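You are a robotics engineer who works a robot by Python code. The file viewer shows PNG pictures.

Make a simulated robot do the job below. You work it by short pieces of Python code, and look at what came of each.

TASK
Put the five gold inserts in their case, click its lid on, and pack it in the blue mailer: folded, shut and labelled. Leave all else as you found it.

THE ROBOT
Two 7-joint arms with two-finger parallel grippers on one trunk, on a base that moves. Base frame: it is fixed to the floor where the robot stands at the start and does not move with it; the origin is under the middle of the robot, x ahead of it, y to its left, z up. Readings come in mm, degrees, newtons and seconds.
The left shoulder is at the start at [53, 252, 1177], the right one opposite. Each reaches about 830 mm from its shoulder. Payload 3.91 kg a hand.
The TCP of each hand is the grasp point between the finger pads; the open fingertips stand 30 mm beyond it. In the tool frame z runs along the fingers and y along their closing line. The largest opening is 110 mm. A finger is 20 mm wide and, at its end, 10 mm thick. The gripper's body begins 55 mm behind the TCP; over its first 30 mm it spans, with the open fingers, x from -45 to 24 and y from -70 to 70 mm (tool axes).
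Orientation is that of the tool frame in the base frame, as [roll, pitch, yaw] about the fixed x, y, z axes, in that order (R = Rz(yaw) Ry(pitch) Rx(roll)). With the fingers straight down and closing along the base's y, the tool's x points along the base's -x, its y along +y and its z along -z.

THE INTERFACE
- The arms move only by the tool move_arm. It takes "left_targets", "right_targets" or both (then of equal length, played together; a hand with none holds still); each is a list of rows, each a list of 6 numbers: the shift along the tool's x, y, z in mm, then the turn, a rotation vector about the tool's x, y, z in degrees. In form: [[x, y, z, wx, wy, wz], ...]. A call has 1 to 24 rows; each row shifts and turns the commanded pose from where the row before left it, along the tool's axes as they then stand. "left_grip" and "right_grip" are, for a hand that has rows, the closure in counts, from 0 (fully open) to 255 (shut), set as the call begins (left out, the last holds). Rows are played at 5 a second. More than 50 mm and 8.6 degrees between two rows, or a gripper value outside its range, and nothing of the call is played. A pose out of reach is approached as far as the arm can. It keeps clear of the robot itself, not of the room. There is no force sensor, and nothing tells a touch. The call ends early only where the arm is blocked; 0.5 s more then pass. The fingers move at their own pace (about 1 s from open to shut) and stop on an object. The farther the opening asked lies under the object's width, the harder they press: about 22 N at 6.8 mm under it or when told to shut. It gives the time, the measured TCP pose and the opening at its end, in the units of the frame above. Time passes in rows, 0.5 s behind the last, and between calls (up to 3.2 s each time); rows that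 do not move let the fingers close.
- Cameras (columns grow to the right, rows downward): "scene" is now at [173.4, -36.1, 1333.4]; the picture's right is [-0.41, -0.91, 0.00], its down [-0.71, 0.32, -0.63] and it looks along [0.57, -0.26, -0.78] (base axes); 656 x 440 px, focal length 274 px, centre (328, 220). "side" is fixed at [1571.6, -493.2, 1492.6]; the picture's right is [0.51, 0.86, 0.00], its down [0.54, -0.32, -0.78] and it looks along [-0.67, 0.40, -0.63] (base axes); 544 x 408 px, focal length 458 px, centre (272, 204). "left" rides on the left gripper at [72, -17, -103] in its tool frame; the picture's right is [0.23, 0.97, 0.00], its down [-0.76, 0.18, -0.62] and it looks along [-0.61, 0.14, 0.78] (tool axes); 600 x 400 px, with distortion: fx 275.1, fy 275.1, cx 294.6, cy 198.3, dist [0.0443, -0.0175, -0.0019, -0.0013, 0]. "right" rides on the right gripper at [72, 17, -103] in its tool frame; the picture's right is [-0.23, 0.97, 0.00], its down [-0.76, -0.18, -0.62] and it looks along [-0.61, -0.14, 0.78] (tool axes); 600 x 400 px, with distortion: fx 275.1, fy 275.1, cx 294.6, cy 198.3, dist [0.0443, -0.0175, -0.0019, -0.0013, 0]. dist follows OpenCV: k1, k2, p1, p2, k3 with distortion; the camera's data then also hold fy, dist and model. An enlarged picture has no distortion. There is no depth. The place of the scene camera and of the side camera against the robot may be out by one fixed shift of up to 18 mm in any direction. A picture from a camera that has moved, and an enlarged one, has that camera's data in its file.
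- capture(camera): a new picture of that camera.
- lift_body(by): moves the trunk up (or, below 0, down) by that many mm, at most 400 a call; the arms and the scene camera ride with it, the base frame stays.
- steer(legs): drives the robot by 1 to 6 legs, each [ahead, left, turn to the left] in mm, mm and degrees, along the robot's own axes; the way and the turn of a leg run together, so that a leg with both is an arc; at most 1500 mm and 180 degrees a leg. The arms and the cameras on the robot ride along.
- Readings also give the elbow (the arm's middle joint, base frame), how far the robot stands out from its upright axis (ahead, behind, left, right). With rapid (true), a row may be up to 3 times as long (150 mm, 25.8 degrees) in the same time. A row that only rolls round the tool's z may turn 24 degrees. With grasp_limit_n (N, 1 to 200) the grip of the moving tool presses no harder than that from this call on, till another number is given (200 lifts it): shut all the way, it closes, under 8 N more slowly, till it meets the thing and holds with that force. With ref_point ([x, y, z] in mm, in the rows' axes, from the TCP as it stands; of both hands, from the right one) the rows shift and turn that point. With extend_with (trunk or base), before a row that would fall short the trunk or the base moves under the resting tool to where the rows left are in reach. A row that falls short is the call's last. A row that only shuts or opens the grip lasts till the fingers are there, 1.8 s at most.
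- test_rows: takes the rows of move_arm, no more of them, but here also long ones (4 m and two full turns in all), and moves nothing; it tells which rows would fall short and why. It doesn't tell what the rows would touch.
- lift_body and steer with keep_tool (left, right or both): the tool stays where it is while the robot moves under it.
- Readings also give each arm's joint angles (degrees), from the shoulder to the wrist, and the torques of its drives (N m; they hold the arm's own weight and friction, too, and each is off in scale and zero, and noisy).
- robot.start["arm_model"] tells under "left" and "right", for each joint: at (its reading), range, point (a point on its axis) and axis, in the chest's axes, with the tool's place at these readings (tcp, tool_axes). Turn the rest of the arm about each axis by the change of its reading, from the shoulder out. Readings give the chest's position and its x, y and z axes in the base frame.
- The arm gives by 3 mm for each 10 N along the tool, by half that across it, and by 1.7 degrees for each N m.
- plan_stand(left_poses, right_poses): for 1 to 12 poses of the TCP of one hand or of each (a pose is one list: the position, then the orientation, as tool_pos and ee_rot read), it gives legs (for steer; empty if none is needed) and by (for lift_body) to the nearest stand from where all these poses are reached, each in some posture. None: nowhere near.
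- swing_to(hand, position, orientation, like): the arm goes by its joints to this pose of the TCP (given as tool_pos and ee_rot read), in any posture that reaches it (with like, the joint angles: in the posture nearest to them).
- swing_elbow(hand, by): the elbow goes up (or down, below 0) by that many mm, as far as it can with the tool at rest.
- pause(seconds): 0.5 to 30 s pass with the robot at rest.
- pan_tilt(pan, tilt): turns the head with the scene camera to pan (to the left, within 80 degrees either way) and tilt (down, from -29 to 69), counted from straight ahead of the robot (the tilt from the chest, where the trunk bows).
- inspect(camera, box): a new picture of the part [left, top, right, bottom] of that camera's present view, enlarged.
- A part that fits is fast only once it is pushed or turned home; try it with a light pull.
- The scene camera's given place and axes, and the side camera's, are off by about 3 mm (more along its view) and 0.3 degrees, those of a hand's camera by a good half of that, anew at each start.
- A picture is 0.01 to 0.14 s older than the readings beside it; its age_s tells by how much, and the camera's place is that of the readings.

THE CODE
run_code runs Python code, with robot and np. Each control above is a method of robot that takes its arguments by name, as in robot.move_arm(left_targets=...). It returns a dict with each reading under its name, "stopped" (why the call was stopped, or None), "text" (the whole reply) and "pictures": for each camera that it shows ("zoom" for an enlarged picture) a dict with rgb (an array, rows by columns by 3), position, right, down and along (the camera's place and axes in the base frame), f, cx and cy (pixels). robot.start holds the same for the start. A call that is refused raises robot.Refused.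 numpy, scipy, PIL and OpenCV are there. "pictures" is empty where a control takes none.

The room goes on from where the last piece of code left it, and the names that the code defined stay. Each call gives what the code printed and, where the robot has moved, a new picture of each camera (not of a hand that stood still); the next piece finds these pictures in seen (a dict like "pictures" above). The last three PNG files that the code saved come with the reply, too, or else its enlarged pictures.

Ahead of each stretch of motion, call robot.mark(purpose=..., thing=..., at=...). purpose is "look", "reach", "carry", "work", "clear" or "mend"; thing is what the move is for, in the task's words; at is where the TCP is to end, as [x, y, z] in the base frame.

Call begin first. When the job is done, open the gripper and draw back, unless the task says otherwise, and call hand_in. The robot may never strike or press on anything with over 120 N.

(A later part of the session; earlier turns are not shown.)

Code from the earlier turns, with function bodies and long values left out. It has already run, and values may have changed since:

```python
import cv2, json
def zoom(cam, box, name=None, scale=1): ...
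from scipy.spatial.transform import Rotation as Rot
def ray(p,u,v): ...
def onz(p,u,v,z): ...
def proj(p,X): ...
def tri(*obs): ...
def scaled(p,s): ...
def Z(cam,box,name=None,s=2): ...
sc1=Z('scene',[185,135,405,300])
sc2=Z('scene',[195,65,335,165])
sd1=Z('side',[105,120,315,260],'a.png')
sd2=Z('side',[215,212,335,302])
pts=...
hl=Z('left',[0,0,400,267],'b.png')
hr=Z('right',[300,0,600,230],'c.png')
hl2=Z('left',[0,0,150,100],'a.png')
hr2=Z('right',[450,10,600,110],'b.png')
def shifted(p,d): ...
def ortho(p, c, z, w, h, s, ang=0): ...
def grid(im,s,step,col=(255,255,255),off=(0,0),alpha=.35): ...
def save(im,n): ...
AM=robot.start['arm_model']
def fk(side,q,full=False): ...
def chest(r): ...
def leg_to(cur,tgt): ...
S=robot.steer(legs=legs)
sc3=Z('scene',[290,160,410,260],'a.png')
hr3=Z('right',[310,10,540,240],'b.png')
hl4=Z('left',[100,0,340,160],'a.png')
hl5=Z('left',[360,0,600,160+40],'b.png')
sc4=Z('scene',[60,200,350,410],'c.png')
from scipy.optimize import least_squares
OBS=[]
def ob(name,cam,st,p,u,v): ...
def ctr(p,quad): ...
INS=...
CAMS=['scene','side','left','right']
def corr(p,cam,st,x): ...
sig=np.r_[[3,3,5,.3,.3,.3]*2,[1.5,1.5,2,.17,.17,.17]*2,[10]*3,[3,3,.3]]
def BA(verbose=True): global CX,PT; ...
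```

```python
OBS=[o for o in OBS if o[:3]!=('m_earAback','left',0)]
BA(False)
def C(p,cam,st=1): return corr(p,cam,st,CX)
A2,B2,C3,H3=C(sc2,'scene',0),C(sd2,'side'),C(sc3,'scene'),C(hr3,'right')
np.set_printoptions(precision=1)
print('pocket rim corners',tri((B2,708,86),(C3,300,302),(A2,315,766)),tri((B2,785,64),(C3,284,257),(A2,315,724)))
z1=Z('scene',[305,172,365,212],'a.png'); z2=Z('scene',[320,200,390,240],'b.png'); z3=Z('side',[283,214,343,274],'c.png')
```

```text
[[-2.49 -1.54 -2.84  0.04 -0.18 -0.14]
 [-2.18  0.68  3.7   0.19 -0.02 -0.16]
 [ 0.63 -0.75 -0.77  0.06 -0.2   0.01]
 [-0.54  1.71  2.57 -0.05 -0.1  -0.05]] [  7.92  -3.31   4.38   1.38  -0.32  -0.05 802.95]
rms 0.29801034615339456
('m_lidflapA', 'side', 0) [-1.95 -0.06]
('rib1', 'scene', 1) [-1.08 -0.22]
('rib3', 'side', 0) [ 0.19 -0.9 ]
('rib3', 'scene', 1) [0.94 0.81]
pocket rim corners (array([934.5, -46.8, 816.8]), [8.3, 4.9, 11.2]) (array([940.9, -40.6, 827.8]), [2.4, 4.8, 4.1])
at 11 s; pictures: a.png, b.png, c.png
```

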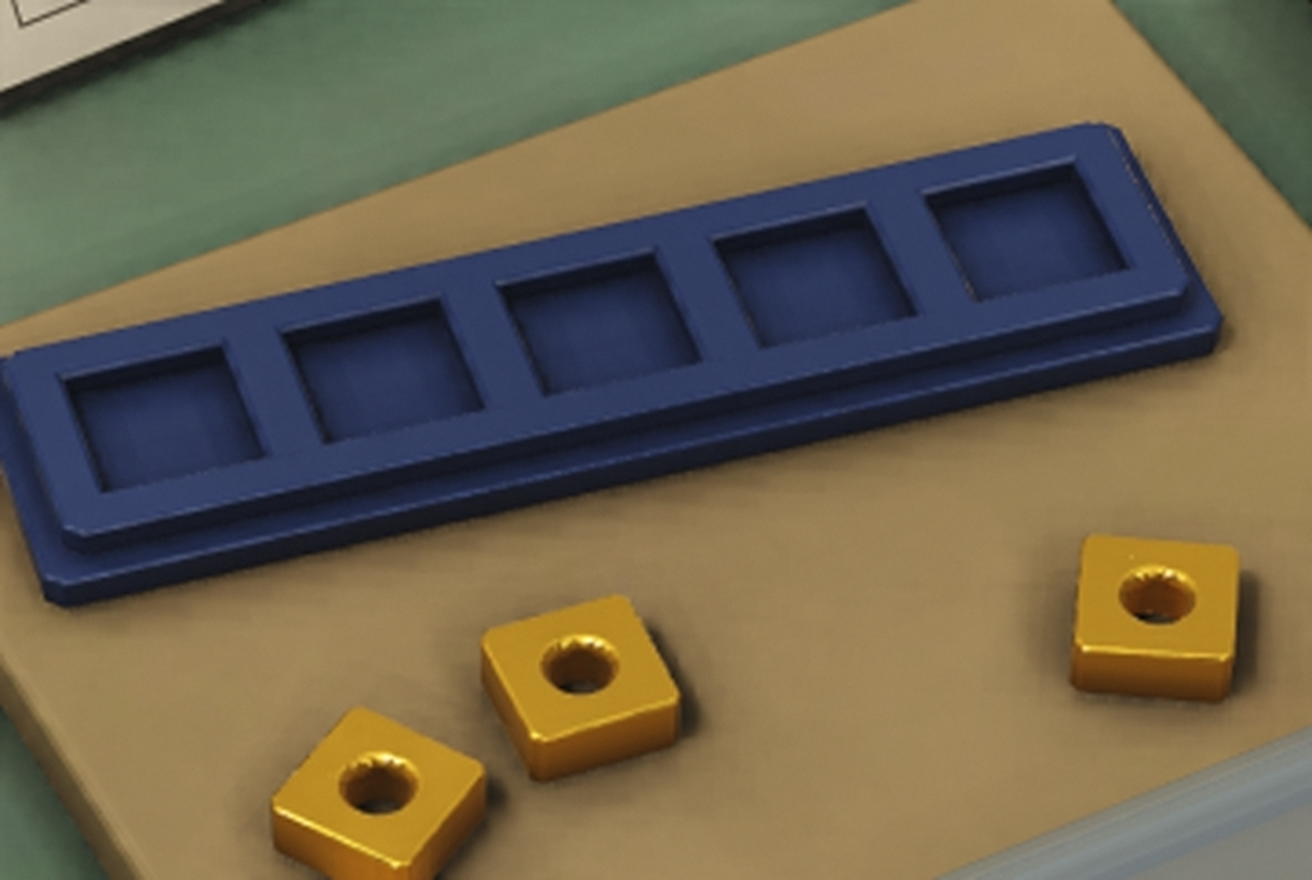

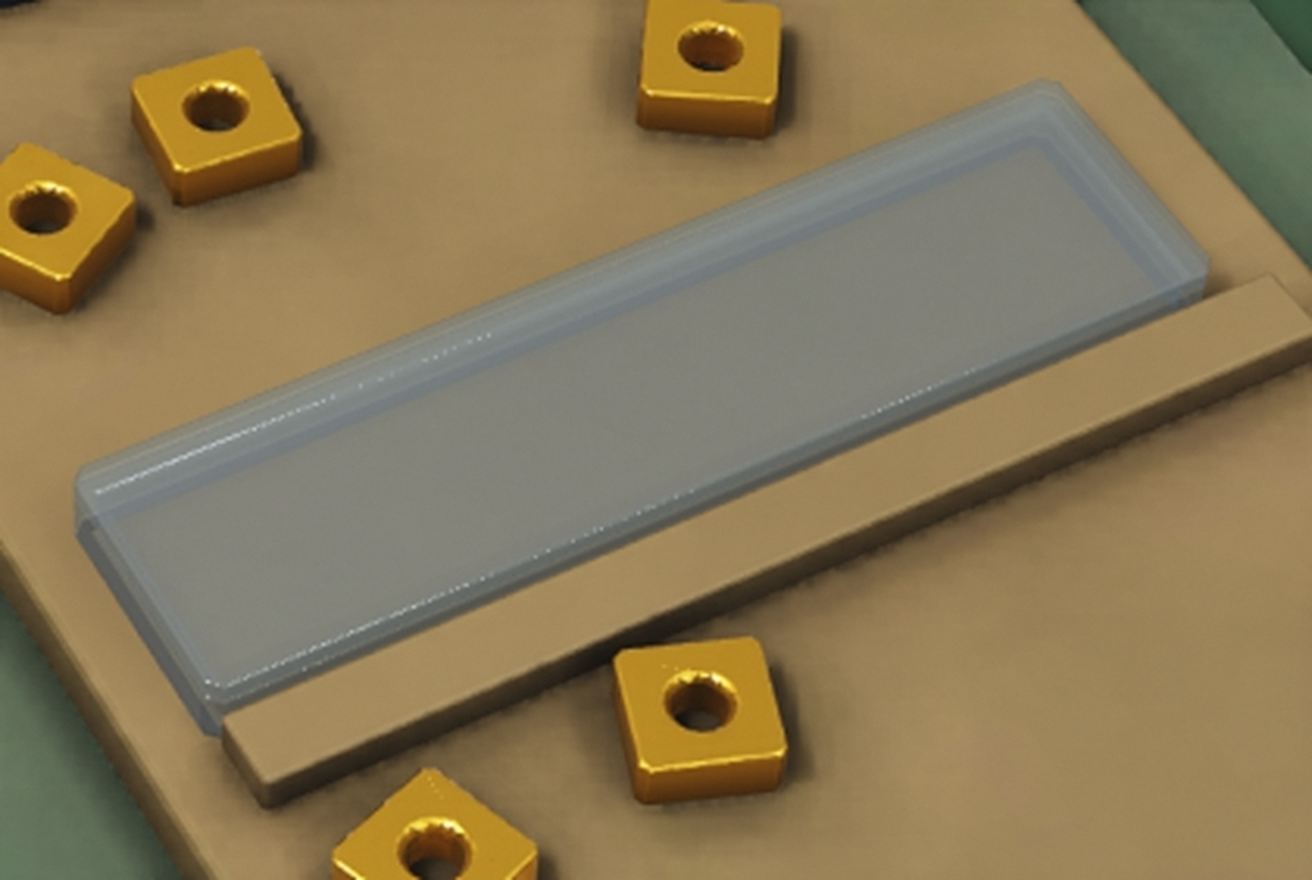

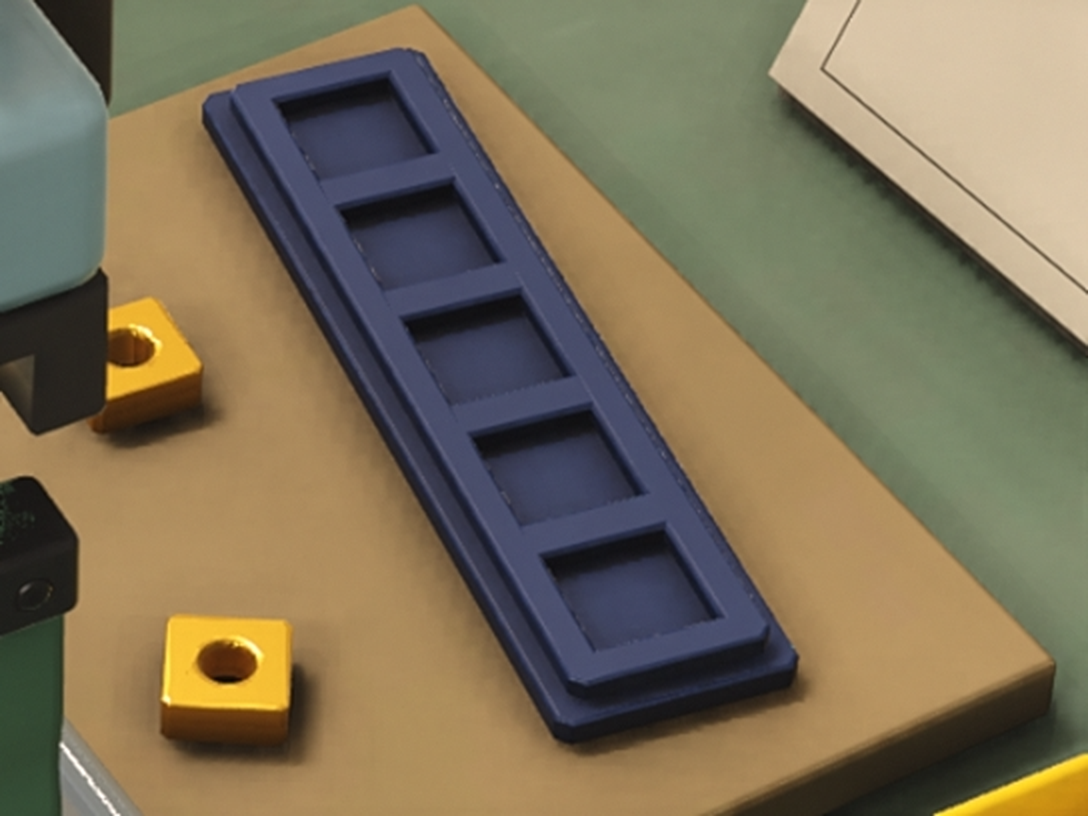

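```python
Z1,Z2,Z3=C(z1,'scene'),C(z2,'scene'),C(z3,'side')
cs=[((58,376),(389,72)),((102,491),(271,99)),((228,342),(440,152)),((266,456),(319,183)),((922,192),(665,523)),((1077,160),(726,617)),((1129,268),(593,650)),((975,302),(539,554))]
for a,b in cs: print(tri((Z1,*a),(Z3,*b)))
print('flange top / bottom corner', tri((Z1,1219,330),(Z3,566,725)), tri((Z1,1216,353),(Z3,566,743)))
print('lid top corners',tri((Z2,1045,82),(B2,648,601),(H3,316,521)),tri((Z2,1207,262),(B2,497,676),(H3,287,400)),tri((Z2,80,472),(B2,327,195),(H3,888,398)),tri((Z2,208,692),(B2,185,245),(H3,913,240)))
a=grid(ortho(C3,(1000,-140),820.5,200,220,5,0),5,20,off=(1000,-140)); save(a,'a.png')
a=grid(ortho(H3,(1000,-140),820.5,200,220,5,0),5,20,off=(1000,-140)); save(a,'b.png')
```

```text
(array([938.4, -36.6, 821.3]), [0.1, 0.1])
(array([934.3, -57.2, 821.6]), [0.1, 0.1])
(array([959.4, -40.8, 821.2]), [0.3, 0.3])
(array([954.7, -60.9, 820.6]), [0.3, 0.3])
(array([1048.1,  -59.4,  821.5]), [0.2, 0.2])
(array([1068.7,  -63.1,  821. ]), [0.4, 0.4])
(array([1063.8,  -83.6,  821. ]), [0.2, 0.2])
(array([1043.6,  -79.6,  821.5]), [0.1, 0.1])
flange top / bottom corner (array([1070.9,  -93.5,  816.1]), [0.3, 0.3]) (array([1071. ,  -93.3,  812.1]), [0.4, 0.4])
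lid top corners (array([1072.3, -161.7,  823.3]), [0.5, 0.4, 0.8]) (array([1072.6, -199.5,  822.5]), [1.3, 0.2, 1.3]) (array([ 923.8, -157.7,  824.4]), [0.8, 1.1, 1.9]) (array([ 921.8, -195.8,  822.6]), [0.2, 0.6, 0.4])
at 11 s; pictures: a.png, b.png
```

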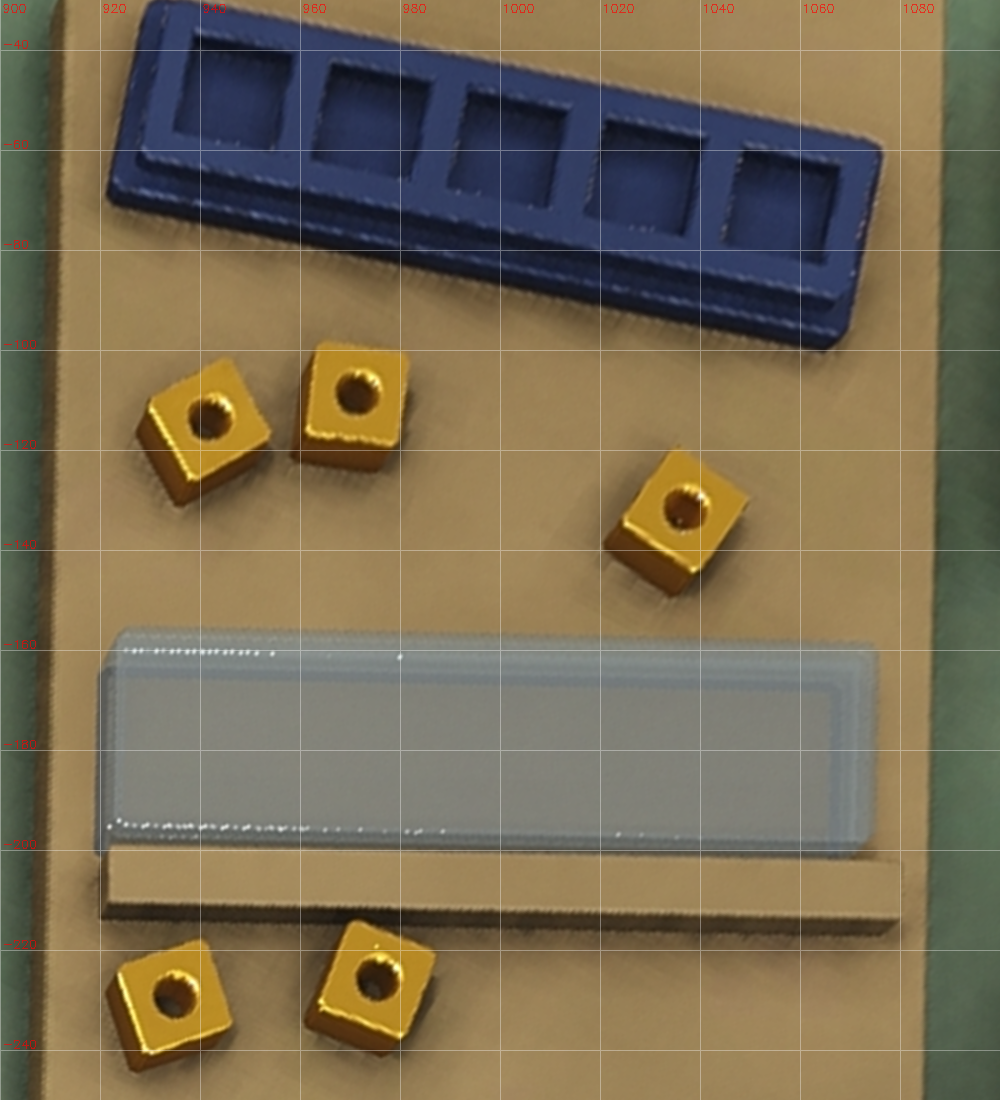

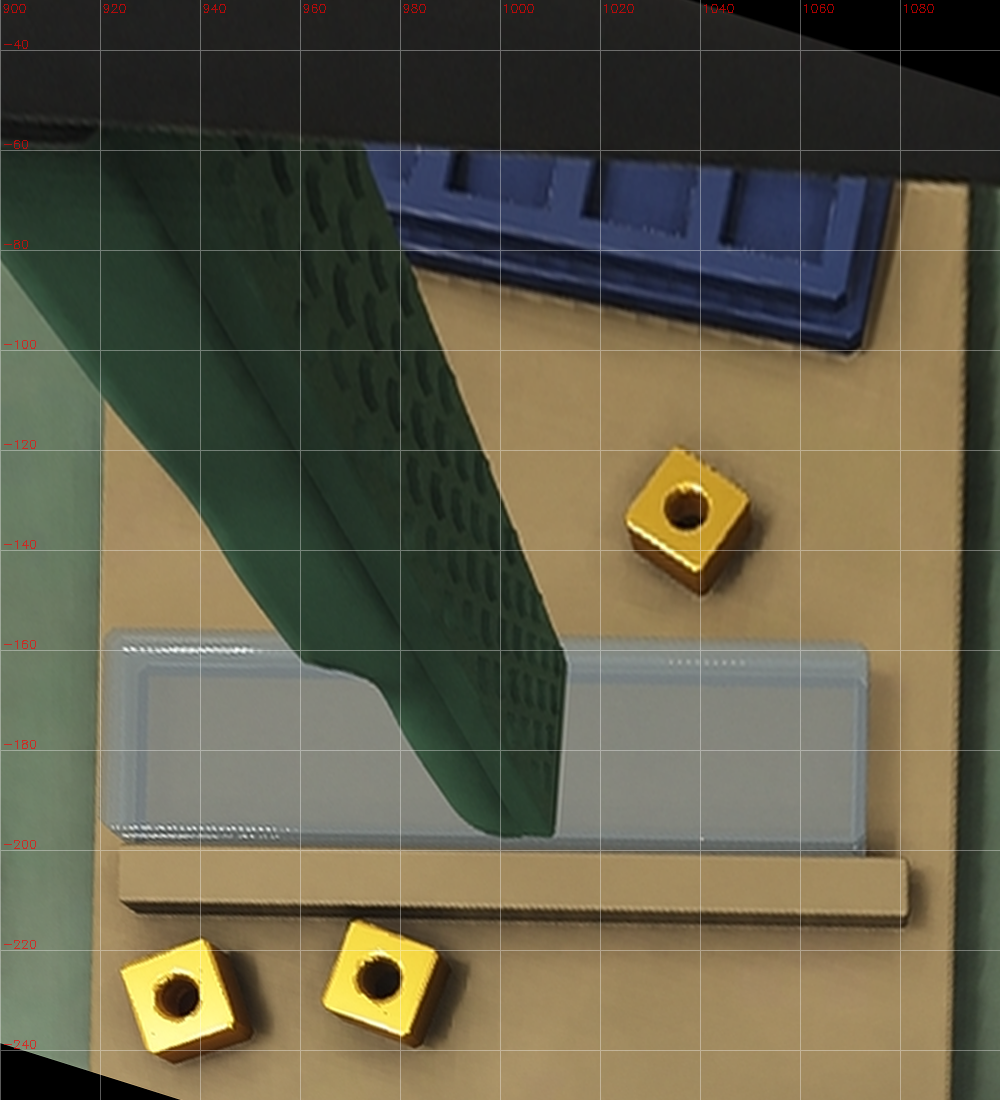

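```python
from scipy.spatial.transform import Slerp
def Re(e): return Rot.from_euler('xyz',e,degrees=True).as_matrix()
def down(yaw): return Re([180,0,yaw])
ST=dict(S)
CMD={s:(np.array(ST[s+'_tool_pos'],float),Re(ST[s+'_ee_rot'])) for s in('left','right')}
def meas(s): return np.array(ST[s+'_tool_pos'],float),Re(ST[s+'_ee_rot'])
def resync(*sides):
    for s in sides or('left','right'): CMD[s]=meas(s)
def dens(start,wps,vmax=45,wmax=8.0):
    # wps: (p,R[,step mm[,step deg]]) -> dense poses
    out=[];p0,R0=start
    for w in wps:
        p,R=np.array(w[0],float),w[1]; v=w[2] if len(w)>2 else vmax; wm=w[3] if len(w)>3 else wmax
        rv=Rot.from_matrix(R0.T@R).as_rotvec()
        n=max(1,int(np.ceil(np.linalg.norm(p-p0)/v-1e-6)),int(np.ceil(np.degrees(np.linalg.norm(rv))/wm-1e-6)))
        for k in range(1,n+1): out.append((p0+(p-p0)*k/n,R0@Rot.from_rotvec(rv*k/n).as_matrix()))
        p0,R0=p,R
    return out
def torows(start,poses):
    rows=[];p0,R0=start
    for p,R in poses:
        rows.append([float(x) for x in np.r_[R0.T@(p-p0),Rot.from_matrix(R0.T@R).as_rotvec(degrees=True)]]);p0,R0=p,R
    return rows
def grip(gap): return int(round(np.clip(255*(1-gap/110),0,255)))
def show(sides=('left','right')):
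    for s in sides:
        p,R=meas(s);pc,Rc=CMD[s]
        print(s,'pos',p,'rot',np.array(ST[s+'_ee_rot']),'gap',ST[s+'_finger_gap'],'| err',p-pc,Rot.from_matrix(R@Rc.T).as_rotvec(degrees=True),'q',np.round(ST[s+'_joint angles']))
def upd(r):
    ST.update({k:v for k,v in r.items() if k!='pictures'})
    known=('time_s','left_','right_','trunk','robot x','stands','chest','head')
    ex=[l for l in r['text'].split('\n') if not l.startswith(known)]
    if ex or r['stopped']: print('!!',r['stopped'],ex)
    return bool(r['stopped'])
def play(L=None,R=None,gl=None,gr=None,quiet=False,**kw):
    # L,R: dense pose lists
    P={'left':L,'right':R};P={s:list(v) for s,v in P.items() if v}
    n=max(len(v) for v in P.values())
    for s in P: P[s]+= [P[s][-1]]*(n-len(P[s]))
    G={'left':gl,'right':gr}
    for a in range(0,n,24):
        args=dict(kw)
        for s in P:
            args[s+'_targets']=torows(CMD[s],P[s][a:a+24])
            if G[s] is not None and a==0: args[s+'_grip']=grip(G[s])
        r=robot.move_arm(**args)
        for s in P: CMD[s]=P[s][a:a+24][-1]
        if upd(r): show(P.keys()); raise RuntimeError('stopped: '+str(r['stopped']))
    if not quiet: show(P.keys())
    return r
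def go(L=None,R=None,**kw):
    return play(dens(CMD['left'],L) if L else None,dens(CMD['right'],R) if R else None,**kw)
def test(L=None,R=None):
    args={}
    for s,w in(('left',L),('right',R)):
        if w: args[s+'_targets']=torows(CMD[s],[(np.array(x[0],float),x[1]) for x in w])
    return robot.test_rows(**args)['text']
POCK=[np.array([946.7,-48.9])+k*np.array([1056.05-946.7,-71.4+48.9])/4 for k in range(5)]; CA=-11.6
INS={'i5':((935.1,-229.1),18-90),'i4':((975.4,-225.9),-21-90),'i2':((971.4,-108.6),-7),'i3':((941.8,-113.8),31.7),'i1':((1036.8,-131.8),-36.8)}
w=[]
for k,n in enumerate(['i5','i4','i2','i3','i1']):
    xy,yaw=INS[n]; w+=[(np.r_[xy,880],down(yaw)),(np.r_[xy,846],down(yaw)),(np.r_[POCK[k],880],down(CA)),(np.r_[POCK[k],852],down(CA))]
print(test(R=w))
```

```text
right hand would fall short: row 3, 4, 5, 7, 8, 9, 10, 11, 12, 13, 14, 15, 16, 17, 19, 20 (row 3: joint 1, 2 at its end (1 is at the shoulder); short by 107.0 mm and 35.0 degrees; another posture of the arm reaches the last pose; with extend_with the robot looks for a place from which the rows are in reach)
at 11 s; pictures: scene, side
```

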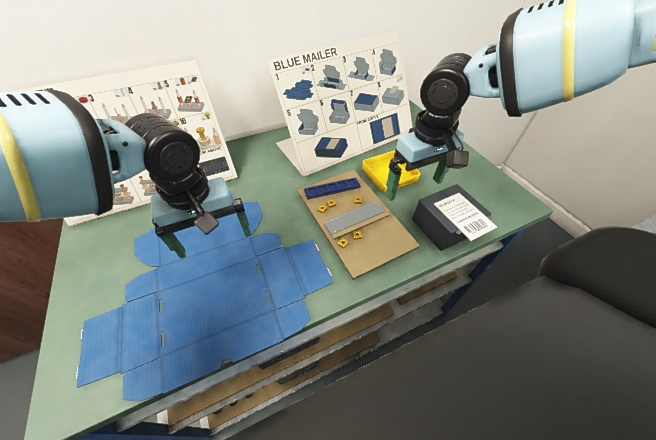

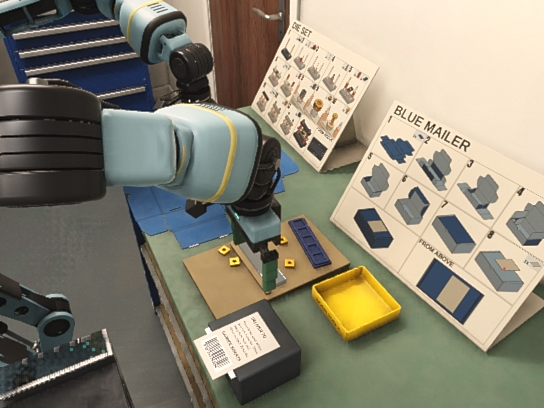

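```python
LO=np.array(AM['left']['range'])[:,0];HI=np.array(AM['left']['range'])[:,1]
def jac(side,q):
    p,T,P,Ax=fk(side,q,True); J=np.r_[np.cross(Ax,p-P).T,Ax.T*200]*np.pi/180
    return p,T,J,P
def ik(side,p,R,q0,ch=None,center=0.0,it=60):
    c,Cm=ch or chest(ST); pc=Cm.T@(np.array(p)-c); Rc=Cm.T@R; q=np.array(q0,float)
    for k in range(it):
        p1,T,J,P=jac(side,q); e=np.r_[pc-p1,200*Rot.from_matrix(Rc@T.T).as_rotvec()]
        if np.linalg.norm(e)<.05 and (center==0 or k>it*.7): break
        free=np.ones(7)
        for _ in range(3):
            Jf=J*free; Ji=Jf.T@np.linalg.inv(Jf@Jf.T+0.02*np.eye(6)); dq=Ji@e
            if center and k<it*.7:
                g=1/(q-LO+3)**2-1/(HI-q+3)**2; dq+=(np.diag(free)-Ji@Jf)@np.clip(g*center*3000,-5,5)
            bad=((q+dq<LO)&(q<=LO+1e-6))|((q+dq>HI)&(q>=HI-1e-6))
            if not (bad&(free>0)).any(): break
            free[bad]=0
        dq*=min(1,15/max(1e-9,np.abs(dq).max())); q=np.clip(q+dq,LO,HI)
    return q,np.linalg.norm(e),(Cm@P.T).T+c
def margin(q): return np.minimum(q-LO,HI-q).min()
rng=np.random.default_rng(0)
def postures(side,p,R,n=25,ch=None,center=1):
    out=[]
    for k in range(n):
        q,e,P=ik(side,p,R,LO+(HI-LO)*rng.uniform(.1,.9,7),ch,center=center,it=100)
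        if e<1 and not any(np.abs(q-o[0]).max()<12 for o in out): out.append((q,P))
    return sorted(out,key=lambda o:-margin(o[0]))
for p,R in [w[0],w[2]]:
    print(p)
    for q,P in postures('right',p,R): print(np.round(q),round(margin(q)),'elbow',P[3])
```

```text
[ 935.1 -229.1  880. ]
[103.  45. -96. 104.  80. -79.  38.] 36 elbow [1168.4 -421.7 1131.5]
[ 103.   45.  -95.  104. -100.   80. -142.] 30 elbow [1168.5 -422.3 1128.7]
[ -47.  147.   42.  104.  -79.   52. -142.] 0 elbow [1121.  -391.  1255.6]
[-47. 147.  42. 104. 101. -52.  38.] 0 elbow [1121.  -391.  1255.7]
[946.7 -48.9 880. ]
[102.  17. -87.  43.  83. -82. -57.] 33 elbow [1029.7 -342.5 1116.2]
[101.  17. -85.  43. -99.  83. 123.] 32 elbow [1029.3 -343.1 1112.7]
[ 85.   7. -31.  43.  31. -99. -68.] 16 elbow [ 986.5 -353.9 1046. ]
[108. -23. 106.  43.  79.  75.  78.] 0 elbow [ 856.8 -334.5 1144.1]
[ 97. -23.  74.  43. 107.  86.  79.] 0 elbow [ 856.2 -342.4 1098.8]
at 11 s; pictures: none, as the robot has not moved
```

```python
c,Cm=chest(ST)
pT=np.array([950,-235,950.]);RT=down(-72)
q1,e,P=ik('right',pT,RT,[110,45,-105,104,90,-72,38]); print(q1,e,P[3])
q0=np.array(ST['right_joint angles'])
for t in np.linspace(0,1,11):
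    p,T,P,Ax=fk('right',q0+(q1-q0)*t,True); print(round(t,1),Cm@p+c,(Cm@T)[:,2],'tip',Cm@(p+30*T[:,2])+c,'elbow',Cm@P[3]+c)
```

```text
[ 118.3   48.  -103.6  108.2   90.7  -79.9   37.3] 0.00018731614254954577 [1181.7 -431.8 1193.4]
0.0 [1094.9 -244.4  956.8] [ 0.  0. -1.] tip [1095.  -244.4  926.8] elbow [1201.7 -493.4 1294.7]
0.1 [1174.2 -274.9  979.6] [ 0.  0. -1.] tip [1175.3 -273.9  949.6] elbow [1228.2 -554.3 1300.9]
0.2 [1221.6 -312.1  979.1] [ 0.   0.1 -1. ] tip [1221.8 -310.5  949.2] elbow [1248.3 -607.6 1283.6]
0.3 [1235.6 -340.1  958.5] [-0.1  0.1 -1. ] tip [1233.5 -338.1  928.6] elbow [1261.9 -644.5 1248.2]
0.4 [1219.  -349.6  928.5] [-0.2  0.1 -1. ] tip [1213.8 -347.4  899. ] elbow [1269.  -659.1 1203.2]
0.5 [1178.2 -340.   901.8] [-0.3  0.1 -1. ] tip [1170. -338.  873.] elbow [1269.6 -649.6 1158.5]
0.6 [1122.4 -317.7  887.4] [-0.3  0.  -0.9] tip [1111.9 -316.6  859.3] elbow [1263.7 -618.7 1124. ]
0.7 [1061.8 -292.   888.1] [-0.4 -0.  -0.9] tip [1050.8 -292.1  860.2] elbow [1251.7 -572.4 1107.6]
0.8 [1007.2 -269.2  901.2] [-0.3 -0.  -0.9] tip [ 997.7 -270.5  872.8] elbow [1233.8 -519.5 1113.8]
0.9 [ 967.8 -251.1  922.3] [-0.2 -0.  -1. ] tip [ 962.  -252.5  892.9] elbow [1210.3 -469.6 1143.4]
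1.0 [ 950. -235.  950.] [-0.  0. -1.] tip [ 950. -235.  920.] elbow [1181.7 -431.8 1193.4]
at 11 s; pictures: none, as the robot has not moved
```

```python
robot.mark(purpose='reach',thing='gold insert',at=[935,-229,846])
go(R=[((1050,-243,1005),down(-88),35)],gr=25)
pT=np.array([940,-232,990.]);RT=down(-72)
q1,e,P=ik('right',pT,RT,[118,48,-104,104,90,-80,38]); print(q1,e,P[3])
c,Cm=chest(ST);q0=np.array(ST['right_joint angles'])
lo=min((Cm@(lambda p,T:p+30*T[:,2])(*fk('right',q0+(q1-q0)*t))+c)[2] for t in np.linspace(0,1,21)); print('lowest tip',lo)
def swing(side,p,R,like):
    r=robot.swing_to(hand=side,position=[float(x) for x in p],orientation=[float(x) for x in Rot.from_matrix(R).as_euler('xyz',degrees=True)],like=[float(x) for x in like])
    upd(r); CMD[side]=(np.array(p,float),R); show([side])
if lo>895:
    swing('right',pT,RT,q1)
    go(R=[((935.1,-229.1,885),down(-72),35)])
```

```text
!! None ["right joints allow a turn about the tool's z of: [150.0, -210.0]"]
right pos [1052.5 -241.2 1004.8] rot [179.9  -0.1 -88.3] gap 24.6 | err [ 2.5  1.8 -0.2] [-0.1  0.1 -0.3] q [-24. 132.  33. 106. 113. -64.  32.]
[ 121.9   46.8 -101.2  107.8   94.7  -83.9   37.7] 0.025983786283526985 [1175.7 -429.  1210.3]
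lowest tip 903.1809657048166
right pos [ 939.5 -231.8  990.9] rot [-180.     0.   -72.3] gap 24.6 | err [-0.5  0.2  0.9] [ 0.  -0.  -0.3] q [120.  47. -99. 108.  94. -85.  38.]
!! None ["right joints allow a turn about the tool's z of: [130.0, -210.0]"]
right pos [ 934.7 -229.2  885.5] rot [179.9   0.  -72.2] gap 24.6 | err [-0.4 -0.1  0.5] [-0.   0.1 -0.2] q [ 109.   44. -104.  104.   84.  -75.   39.]
at 20 s; pictures: scene, right, side
```

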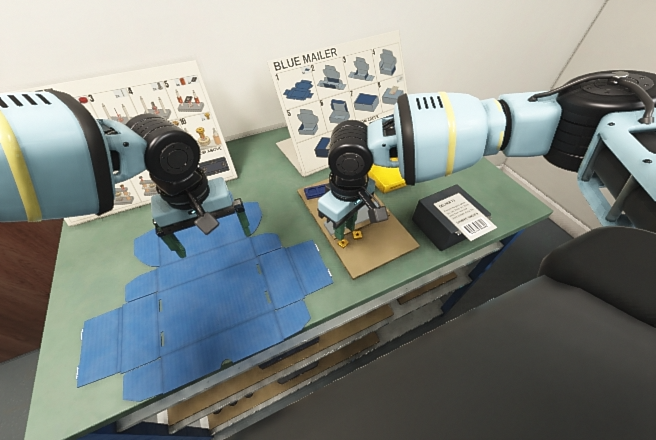

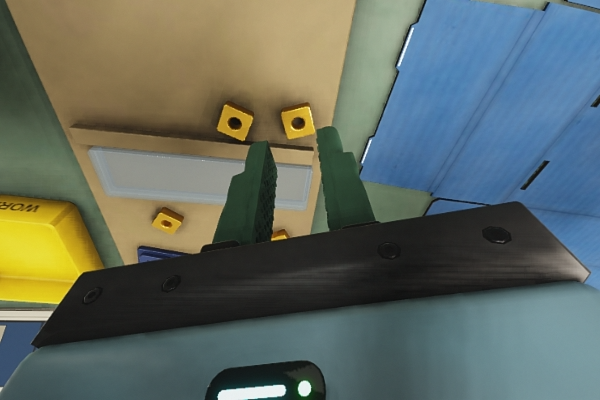

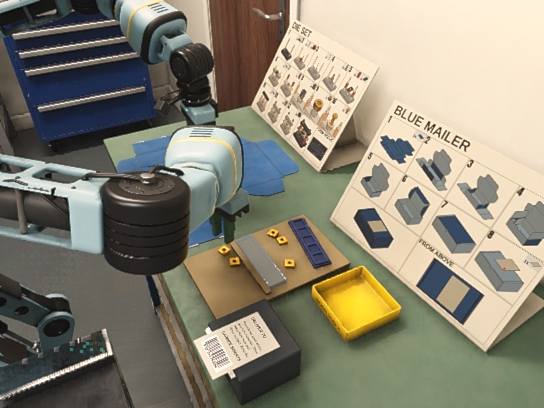

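```python
def ZC(cam,box,name=None,s=2): 
    p=C(Z(cam,box,name,s),cam); return p
def draw(p,segs,name,col=(255,0,0)):
    im=p['rgb'].copy()
    for s in segs:
        uv=proj(p,np.array(s))
        if len(uv)==1: cv2.circle(im,tuple(np.round(uv[0]).astype(int)),3,col,1)
        else: cv2.polylines(im,[np.round(uv*16).astype(np.int32)],False,col,1,cv2.LINE_AA,4)
    save(im,name)
def rect(c,w,h,ang,z):
    a=np.radians(ang);ex=np.array([np.cos(a),np.sin(a),0]);ey=np.array([-np.sin(a),np.cos(a),0])
    return [np.r_[c[:2],z]+ex*i*w/2+ey*j*h/2 for i,j in[(-1,-1),(1,-1),(1,1),(-1,1),(-1,-1)]]
def tips(s,pose=None,gap=None):
    p,R=pose or meas(s); g=(ST[s+'_finger_gap'] if gap is None else gap)/2
    return [[p+R@np.array([x,y*g,z]) for x,z in[(10,0),(10,30),(-10,30),(-10,0)]] for y in(-1,1)]
h=ZC('right',[200,80,380,200])
draw(h,tips('right')+[rect(INS[k][0],19,19,INS[k][1],820.5) for k in INS],'a.png')
s=ZC('scene',[315,205,375,255]); draw(s,tips('right'),'b.png')
h5=h; s5=s
```

```text
at 20 s; pictures: a.png, b.png
```

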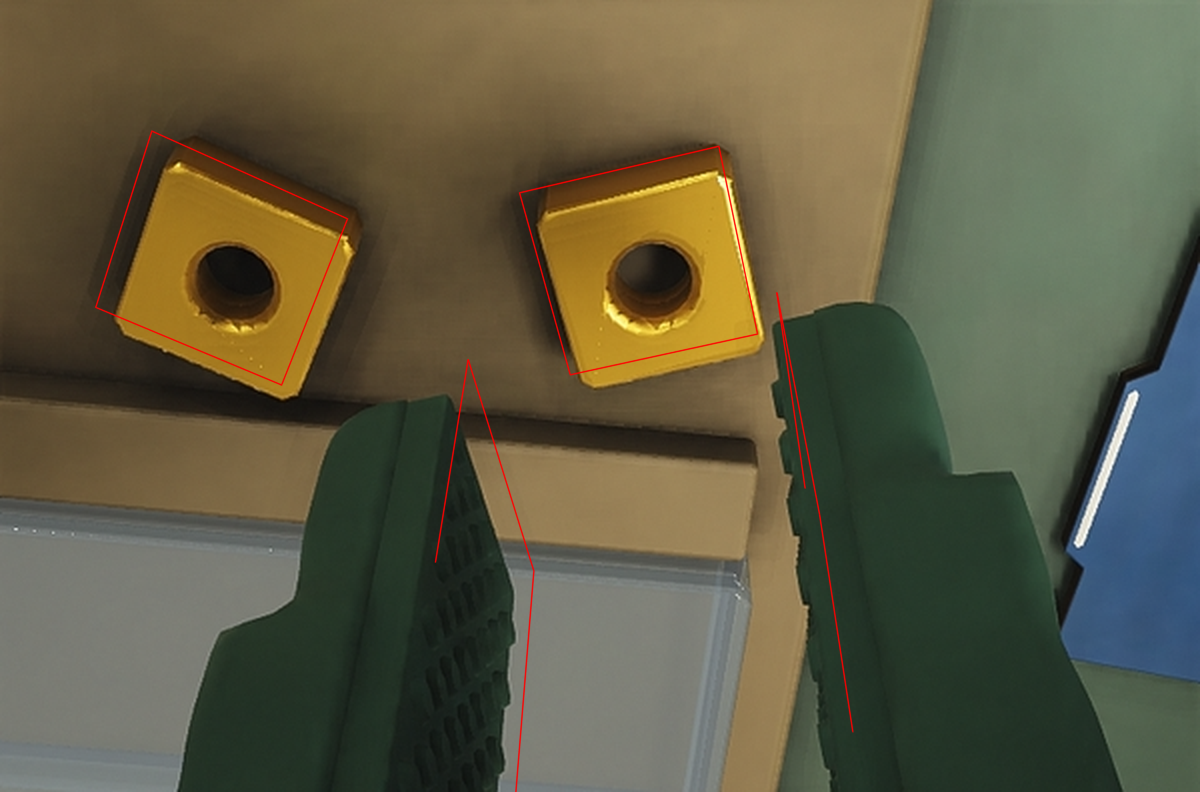

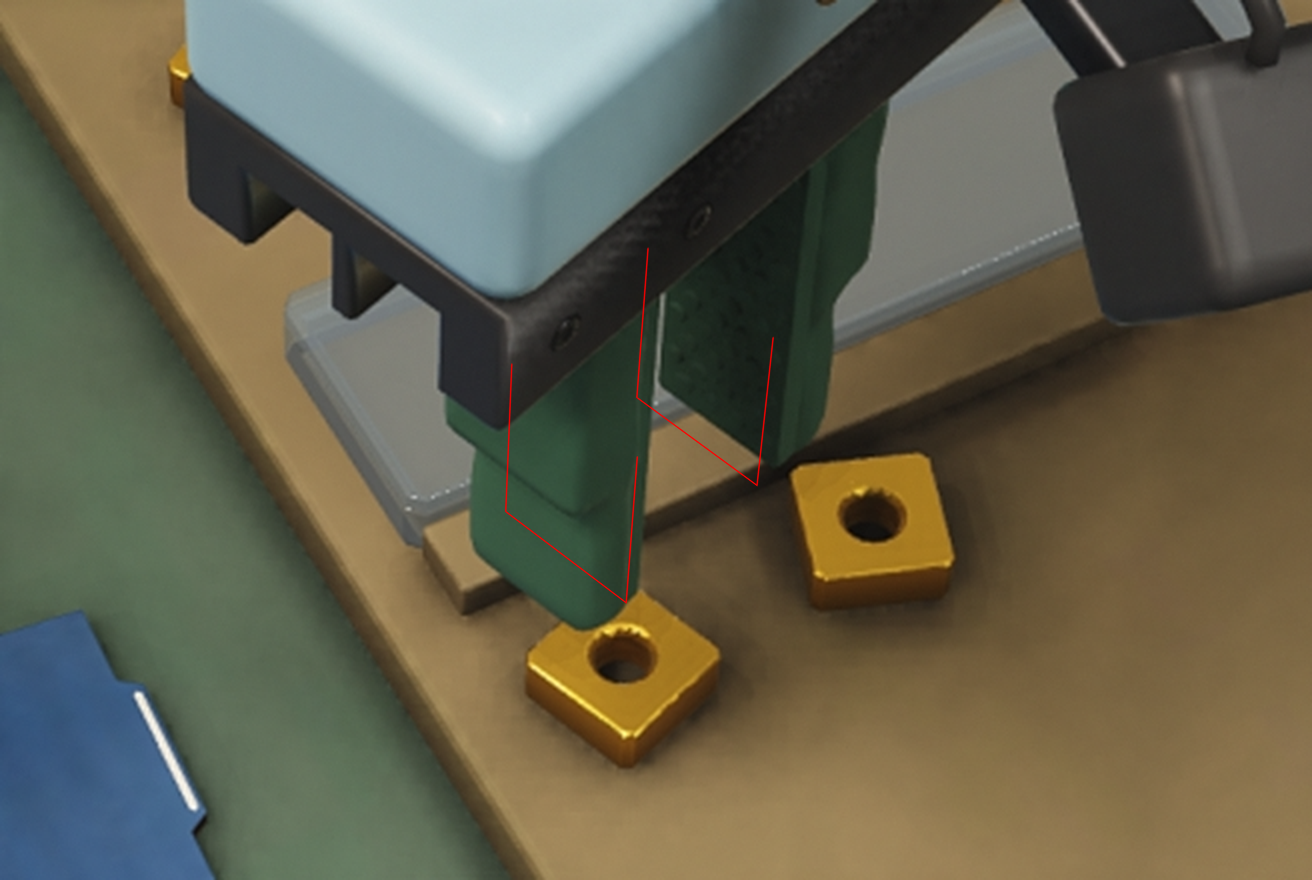

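```python
def cam_in_tool(r,s,p=None):
    p=p or r['pictures'][s]; R=Re(r[s+'_ee_rot']); t=np.array(r[s+'_tool_pos'])
    return R.T@(np.array(p['position'])-t), R.T@np.stack([p['right'],p['down'],p['along']],1)
np.set_printoptions(precision=3)
for r in (robot.start,S):
    for s in('left','right'): a,b=cam_in_tool(r,s); print(s,a,b[:,2],b[:,0])
a,b=cam_in_tool(ST,'right',seen['right']); print(a,b[:,2],b[:,0])
r=robot.capture(camera='right'); print(r['text']); print(r['pictures']['right']['position'],seen['right']['position'])
np.set_printoptions(precision=1)
```

```text
left [  72.7  -18.1 -101.4] [-0.607  0.143  0.781] [ 0.227  0.974 -0.002]
right [  72.617   18.616 -105.16 ] [-0.607 -0.141  0.782] [-0.228  0.974 -0.001]
Traceback (most recent call last):
  File "code23", line 7, in <module>
    for s in('left','right'): a,b=cam_in_tool(r,s); print(s,a,b[:,2],b[:,0])
                                  ~~~~~~~~~~~^^^^^
  File "code23", line 3, in cam_in_tool
    p=p or r['pictures'][s]; R=Re(r[s+'_ee_rot']); t=np.array(r[s+'_tool_pos'])
           ~~~~~~~~~~~~~^^^
KeyError: 'left'
at 20 s; pictures: none, as the robot has not moved
```

```python
np.set_printoptions(precision=3)
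for r,s,p in [(S,'left',hl4),(S,'right',hr3),(ST,'right',seen['right'])]:
    a,b=cam_in_tool(r,s,p); print(s,a,b[:,2],b[:,0])
r=robot.capture(camera='right'); print(r['text']); print(r['pictures']['right']['position'],seen['right']['position'])
np.set_printoptions(precision=1)
```

```text
left [  73.977  -17.482 -102.971] [-0.609  0.14   0.781] [0.226 0.974 0.001]
right [  73.15    16.348 -104.428] [-0.606 -0.143  0.782] [-0.228  0.974  0.001]
right [  72.091   16.08  -103.872] [-0.607 -0.141  0.782] [-0.226  0.974  0.001]
taken
[ 941.6 -302.7  989.4] [ 941.6 -302.7  989.4]
at 20 s; pictures: none, as the robot has not moved
```

```python
def nomB(s):
    sg=1 if s=='right' else -1
    al=-np.array([72,17*sg,0.])/np.hypot(72,17)*0.6235+np.array([0,0,0.7818]); al/=np.linalg.norm(al)
    ri=np.array([-0.2275*sg,0.9738,0]); ri-=al*(ri@al); ri/=np.linalg.norm(ri)
    return np.array([72,17*sg,-103.]),np.stack([ri,np.cross(al,ri),al],1)
HC={s:np.zeros(6) for s in('left','right')}
def handcam(p,s,pose=None,x=None):
    x=HC[s] if x is None else x
    t,B=nomB(s); t=t+x[:3]; B=Rot.from_rotvec(np.radians(x[3:6])).as_matrix()@B
    if pose is not None: t=pose[0]+pose[1]@t; B=pose[1]@B
    q=dict(p); q.update(position=t,right=B[:,0],down=B[:,1],along=B[:,2]); return q
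sr=robot.start['pictures']['right']
FO={'right':[(h5,24.6,-1,1,451,396,.2),(h5,24.6,-1,-1,514,593,.2),(h5,24.6,1,1,772,324,.2),(hr3,110,1,1,526,341,.2),(hr3,110,1,-1,526,464,.2),(hr,110,1,1,511,375,.2),(hr,110,1,-1,510,497,.2),(sr,110,-1,1,191.5,156,.6),(sr,110,-1,-1,207.5,183,.6)],
 'left':[(hl,110,-1,1,551,343,.2),(hl,110,-1,-1,553,440,.2),(hl4,110,-1,1,430,575,.2),(hl4,110,-1,-1,431,745,.2),(hl5,110,1,1,377,633,.2),(hl5,110,1,-1,321,742,.2)]}
def fres(x):
    r=[]
    for i,s in enumerate(('left','right')):
        for p,g,sy,sx,u,v,sg in FO[s]:
            q=handcam(p,s,None,x[6*i:6*i+6]); P=np.array([sx*(10+x[12]),sy*(g/2+x[13]),30+x[14]])
            r+=list((proj(q,P)[0]-[u,v])*np.dot(P-q['position'],q['along'])/q['f']/sg)
    return np.r_[r,x/np.r_[[1.5,1.5,1.5,.17,.17,.17]*2,1,1,1]]
s_=least_squares(fres,np.zeros(15)); np.set_printoptions(precision=2); print(s_.x,fres(s_.x)[:-15]); np.set_printoptions(precision=1)
HC['left']=s_.x[:6];HC['right']=s_.x[6:12]
H=handcam(h5,'right',CMD['right'])
print(onz(H,653,285,820.5),onz(H,233,287,820.5))
draw(H,tips('right',CMD['right'])+[rect(INS[k][0],19,19,INS[k][1],820.5) for k in INS],'a.png')
```

```text
[ 2.1   0.42  0.5  -0.07  0.05  0.15 -0.91 -0.64  0.37  0.08  0.01 -0.06 -0.42  0.62 -0.38] [ 0.68 -0.95 -0.22  2.34 -0.22 -0.53  0.06 -1.42  0.5   0.12 -0.73  0.28 -0.37 -0.65  0.16  0.32 -0.17  0.47  0.58  0.82 -0.2  -1.58 -0.02  0.85
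 -0.1  -0.55  0.58  0.08 -0.34  1.04]
[ 933.5 -229.6  820.5] [ 973.8 -225.9  820.5]
at 20 s; pictures: a.png
```

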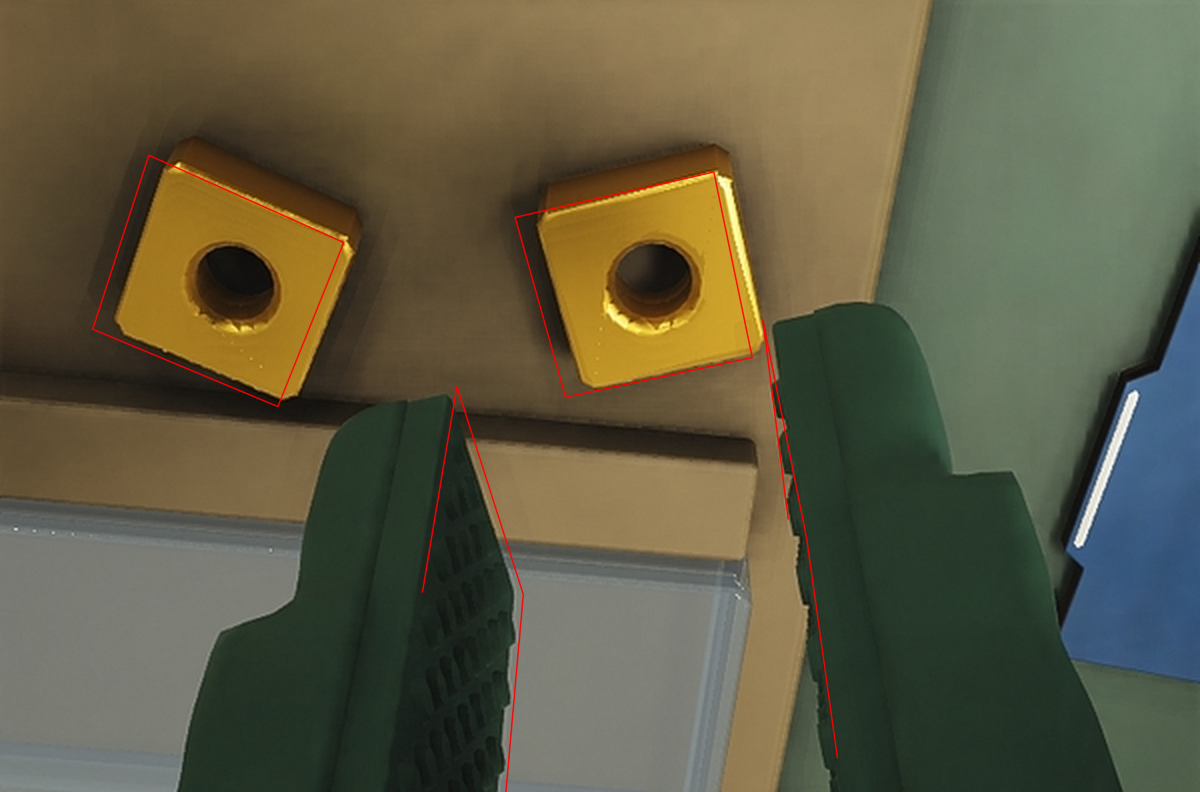

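```python
h6=Z('right',[40,0,600,270],'a.png')
h7=Z('right',[50,100,230,250],'b.png')
```

```text
at 20 s; pictures: a.png, b.png
```

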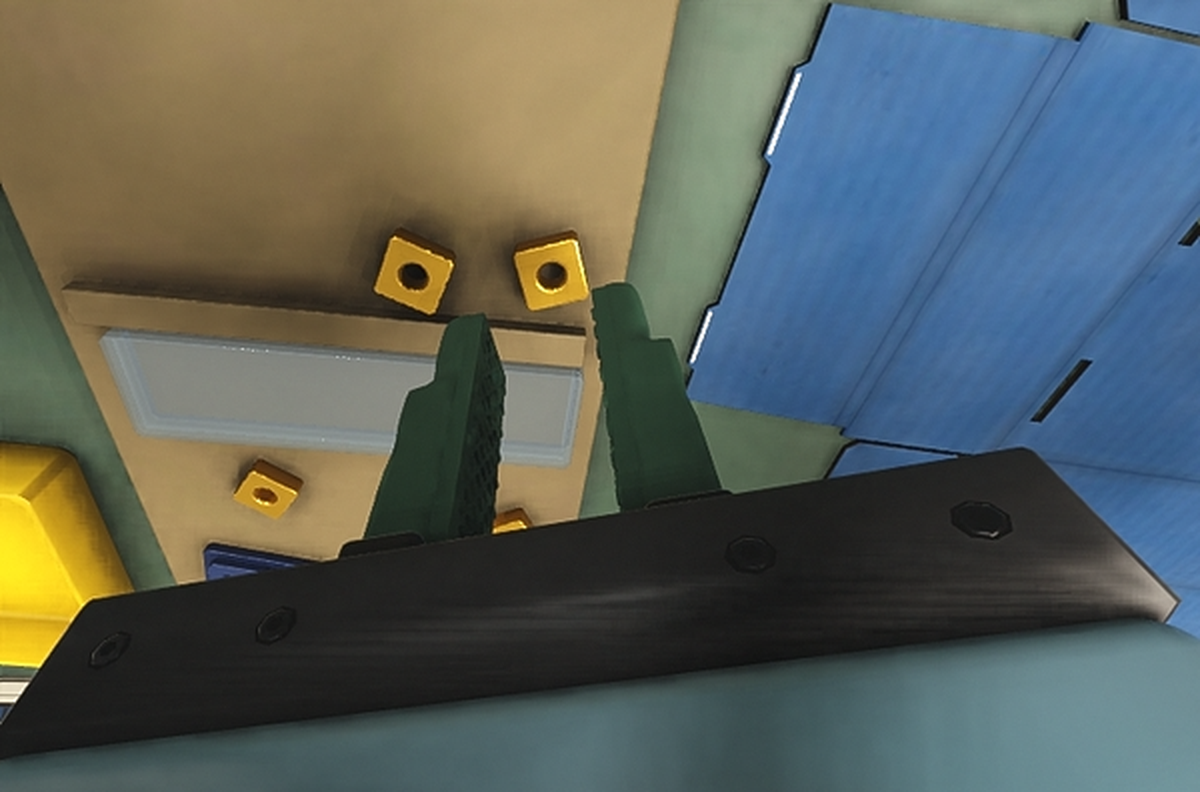

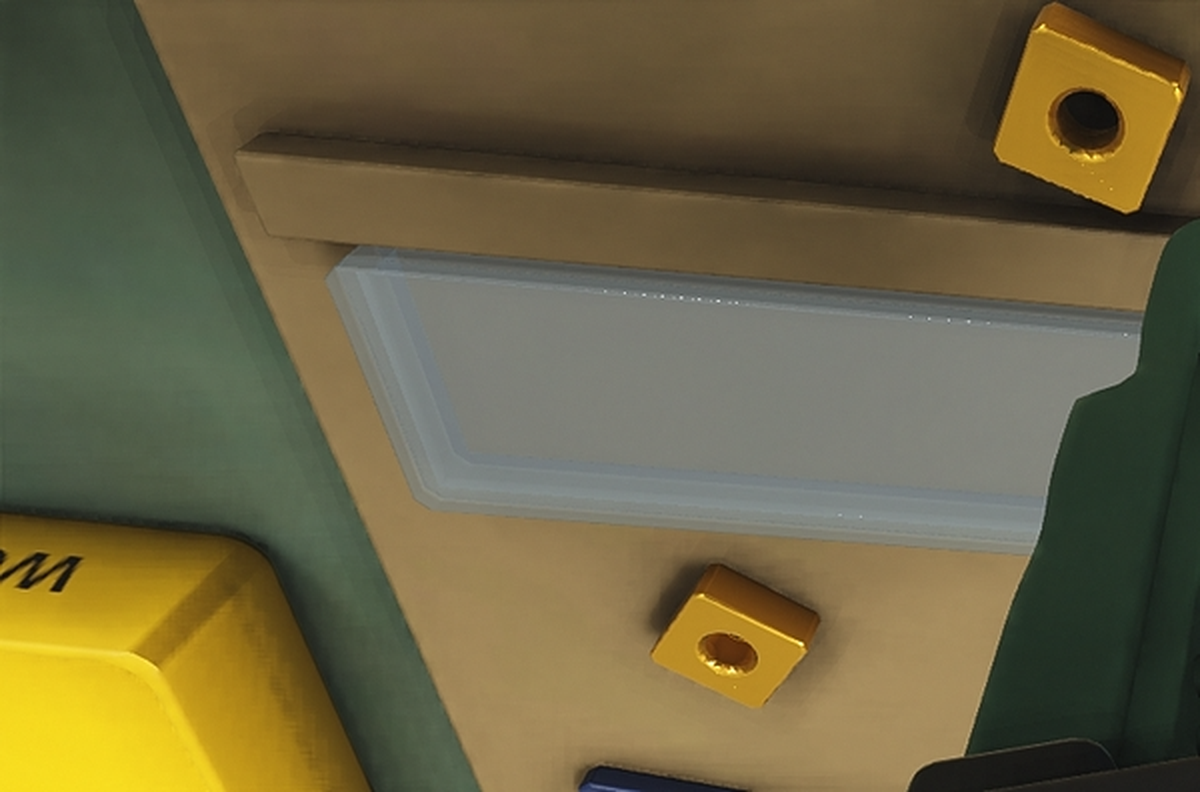

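```python
def fitoff(obs,s,pose,rot=False):
    def res(x):
        r=[]
        for p,P,u,v in obs:
            q=handcam(p,s,pose); P2=np.array(P)+x[:3]
            if rot: P2=q['position']+Rot.from_rotvec(np.radians(x[3:6])).apply(P2-q['position'])
            r+=list((proj(q,P2)[0]-[u,v])*np.dot(P2-q['position'],q['along'])/q['f'])
        return np.r_[r,x[3:]*1.0]
    s_=least_squares(res,np.zeros(6)); return s_.x,s_.fun[:-3]
ob_=[(h5,PT['i5'],653,285),(h5,PT['i4'],233,287),(h7,PT['i1'],727,654),(h7,PT['rib2'],235,153),(h6,PT['m_sideB_out2'],832,5),(h6,PT['m_sideB_out1'],689,400),(h6,PT['m_slotB1'],1062,391),(h5,PT['rib3'],758,467)]
np.set_printoptions(precision=2)
print(fitoff(ob_,'right',CMD['right'])); print(fitoff(ob_,'right',CMD['right'],True)); print({k:PT[k] for k in PT if k[0] in 'irb'})
np.set_printoptions(precision=1)
```

```text
(array([-1.99, -0.22, -0.45,  0.  ,  0.  ,  0.  ]), array([ 0.25, -0.01,  0.26, -0.4 ,  0.09, -0.62,  0.2 , -0.96,  0.85,  0.28, -1.76, -0.68,  0.43,  2.18, -0.32,  0.22]))
(array([-2.98, -0.95, -0.74,  0.24, -0.42,  0.28]), array([ 0.36, -0.08,  0.34, -0.16,  0.37,  0.51, -0.03,  0.14,  0.3 , -0.18, -1.52, -1.01,  0.29,  0.67, -0.12,  0.1 ]))
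{'b1': array([916.34, -15.5 , 810.83]), 'b2': array([1094.92,  -19.59,  811.7 ]), 'b3': array([1088.98, -316.87,  811.21]), 'i1': array([1037.22, -131.49,  819.81]), 'i2': array([ 971.57, -108.23,  820.22]), 'i3': array([ 941.91, -113.4 ,  820.18]), 'i4': array([ 975.63, -225.81,  820.13]), 'i5': array([ 935.22, -229.01,  819.97]), 'rib1': array([1081.84, -201.49,  818.66]), 'rib2': array([1081.31, -212.61,  818.17]), 'rib3': array([ 922.92, -209.07,  818.42])}
at 20 s; pictures: none, as the robot has not moved
```

```python
OFF=np.array([-1.7,-0.3])
def hop(start,end,zc,n=None,v=38,wm=7.8,hold=0.12):
    # flowing up-over-down path; zc = travel height
    p0,R0=start;p1,R1=np.array(end[0],float),end[1]
    t=np.linspace(0,1,400)
    sm=lambda x:(lambda y:y*y*(3-2*y))(np.clip(x,0,1))
    a=sm((t-hold)/(1-2*hold))
    up=sm(t/0.35);dn=sm((t-0.65)/0.35)
    z=p0[2]+(zc-p0[2])*up+(p1[2]-zc)*dn
    P=np.c_[p0[None,:2]+a[:,None]*(p1-p0)[None,:2],z]
    rv=Rot.from_matrix(R0.T@R1).as_rotvec()
    ds=np.maximum(np.linalg.norm(np.diff(P,axis=0),axis=1)/v,np.diff(a)*np.degrees(np.linalg.norm(rv))/wm)
    ds=np.maximum(ds,np.abs(np.diff(z))/(v*.45))
    cs=np.r_[0,np.cumsum(ds+1e-9)];n=max(n or 0,int(np.ceil(cs[-1])))
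    out=[]
    for k in range(1,n+1):
        tt=np.interp(cs[-1]*k/n,cs,t)
        out.append((np.array([np.interp(tt,t,P[:,i]) for i in range(3)]),R0@Rot.from_rotvec(rv*np.interp(tt,t,a)).as_matrix()))
    return out
def setgrip(s,gap,**kw):
    return play(**{('L' if s=='left' else 'R'):[CMD[s]],('gl' if s=='left' else 'gr'):gap},**kw)
xy=np.array([933.5,-229.5])
robot.mark(purpose='reach',thing='gold insert',at=[*xy,845.2])
go(R=[(np.r_[xy,858],down(-72),20),(np.r_[xy,845.2],down(-72),8)])
setgrip('right',15)
h=Z('right',[200,80,380,200],'a.png')
robot.mark(purpose='carry',thing='gold insert',at=[*(POCK[0]+OFF),851.8])
play(R=hop(CMD['right'],(np.r_[POCK[0]+OFF,862],down(CA)),875))
h=Z('right',[200,60,380,200],'b.png'); s=ZC('scene',[295,165,365,215],'c.png')
```

```text
!! None ["right joints allow a turn about the tool's z of: [130.0, -210.0]"]
right pos [ 933.8 -227.6  845.3] rot [180.    0.2 -72.1] gap 24.6 | err [0.3 1.9 0.1] [ 0.2  0.1 -0.1] q [ 106.   43. -106.  102.   81.  -71.   39.]
!! None ["right joints allow a turn about the tool's z of: [130.0, -210.0]"]
right pos [ 933.9 -227.5  845.4] rot [180.    0.2 -72.1] gap 18.2 | err [0.4 2.  0.2] [ 0.2  0.1 -0.1] q [ 106.   43. -106.  102.   81.  -71.   39.]
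!! None ["right joints allow a turn about the tool's z of: [230.0, -110.0]"]
right pos [944.7 -49.  861.9] rot [-179.8   -0.2  -11.5] gap 18.1 | err [-0.3  0.2 -0.1] [ 0.2 -0.2  0.1] q [104.  16. -98.  41.  92. -76. -58.]
at 24 s; pictures: scene, right, side, a.png, b.png, c.png
```

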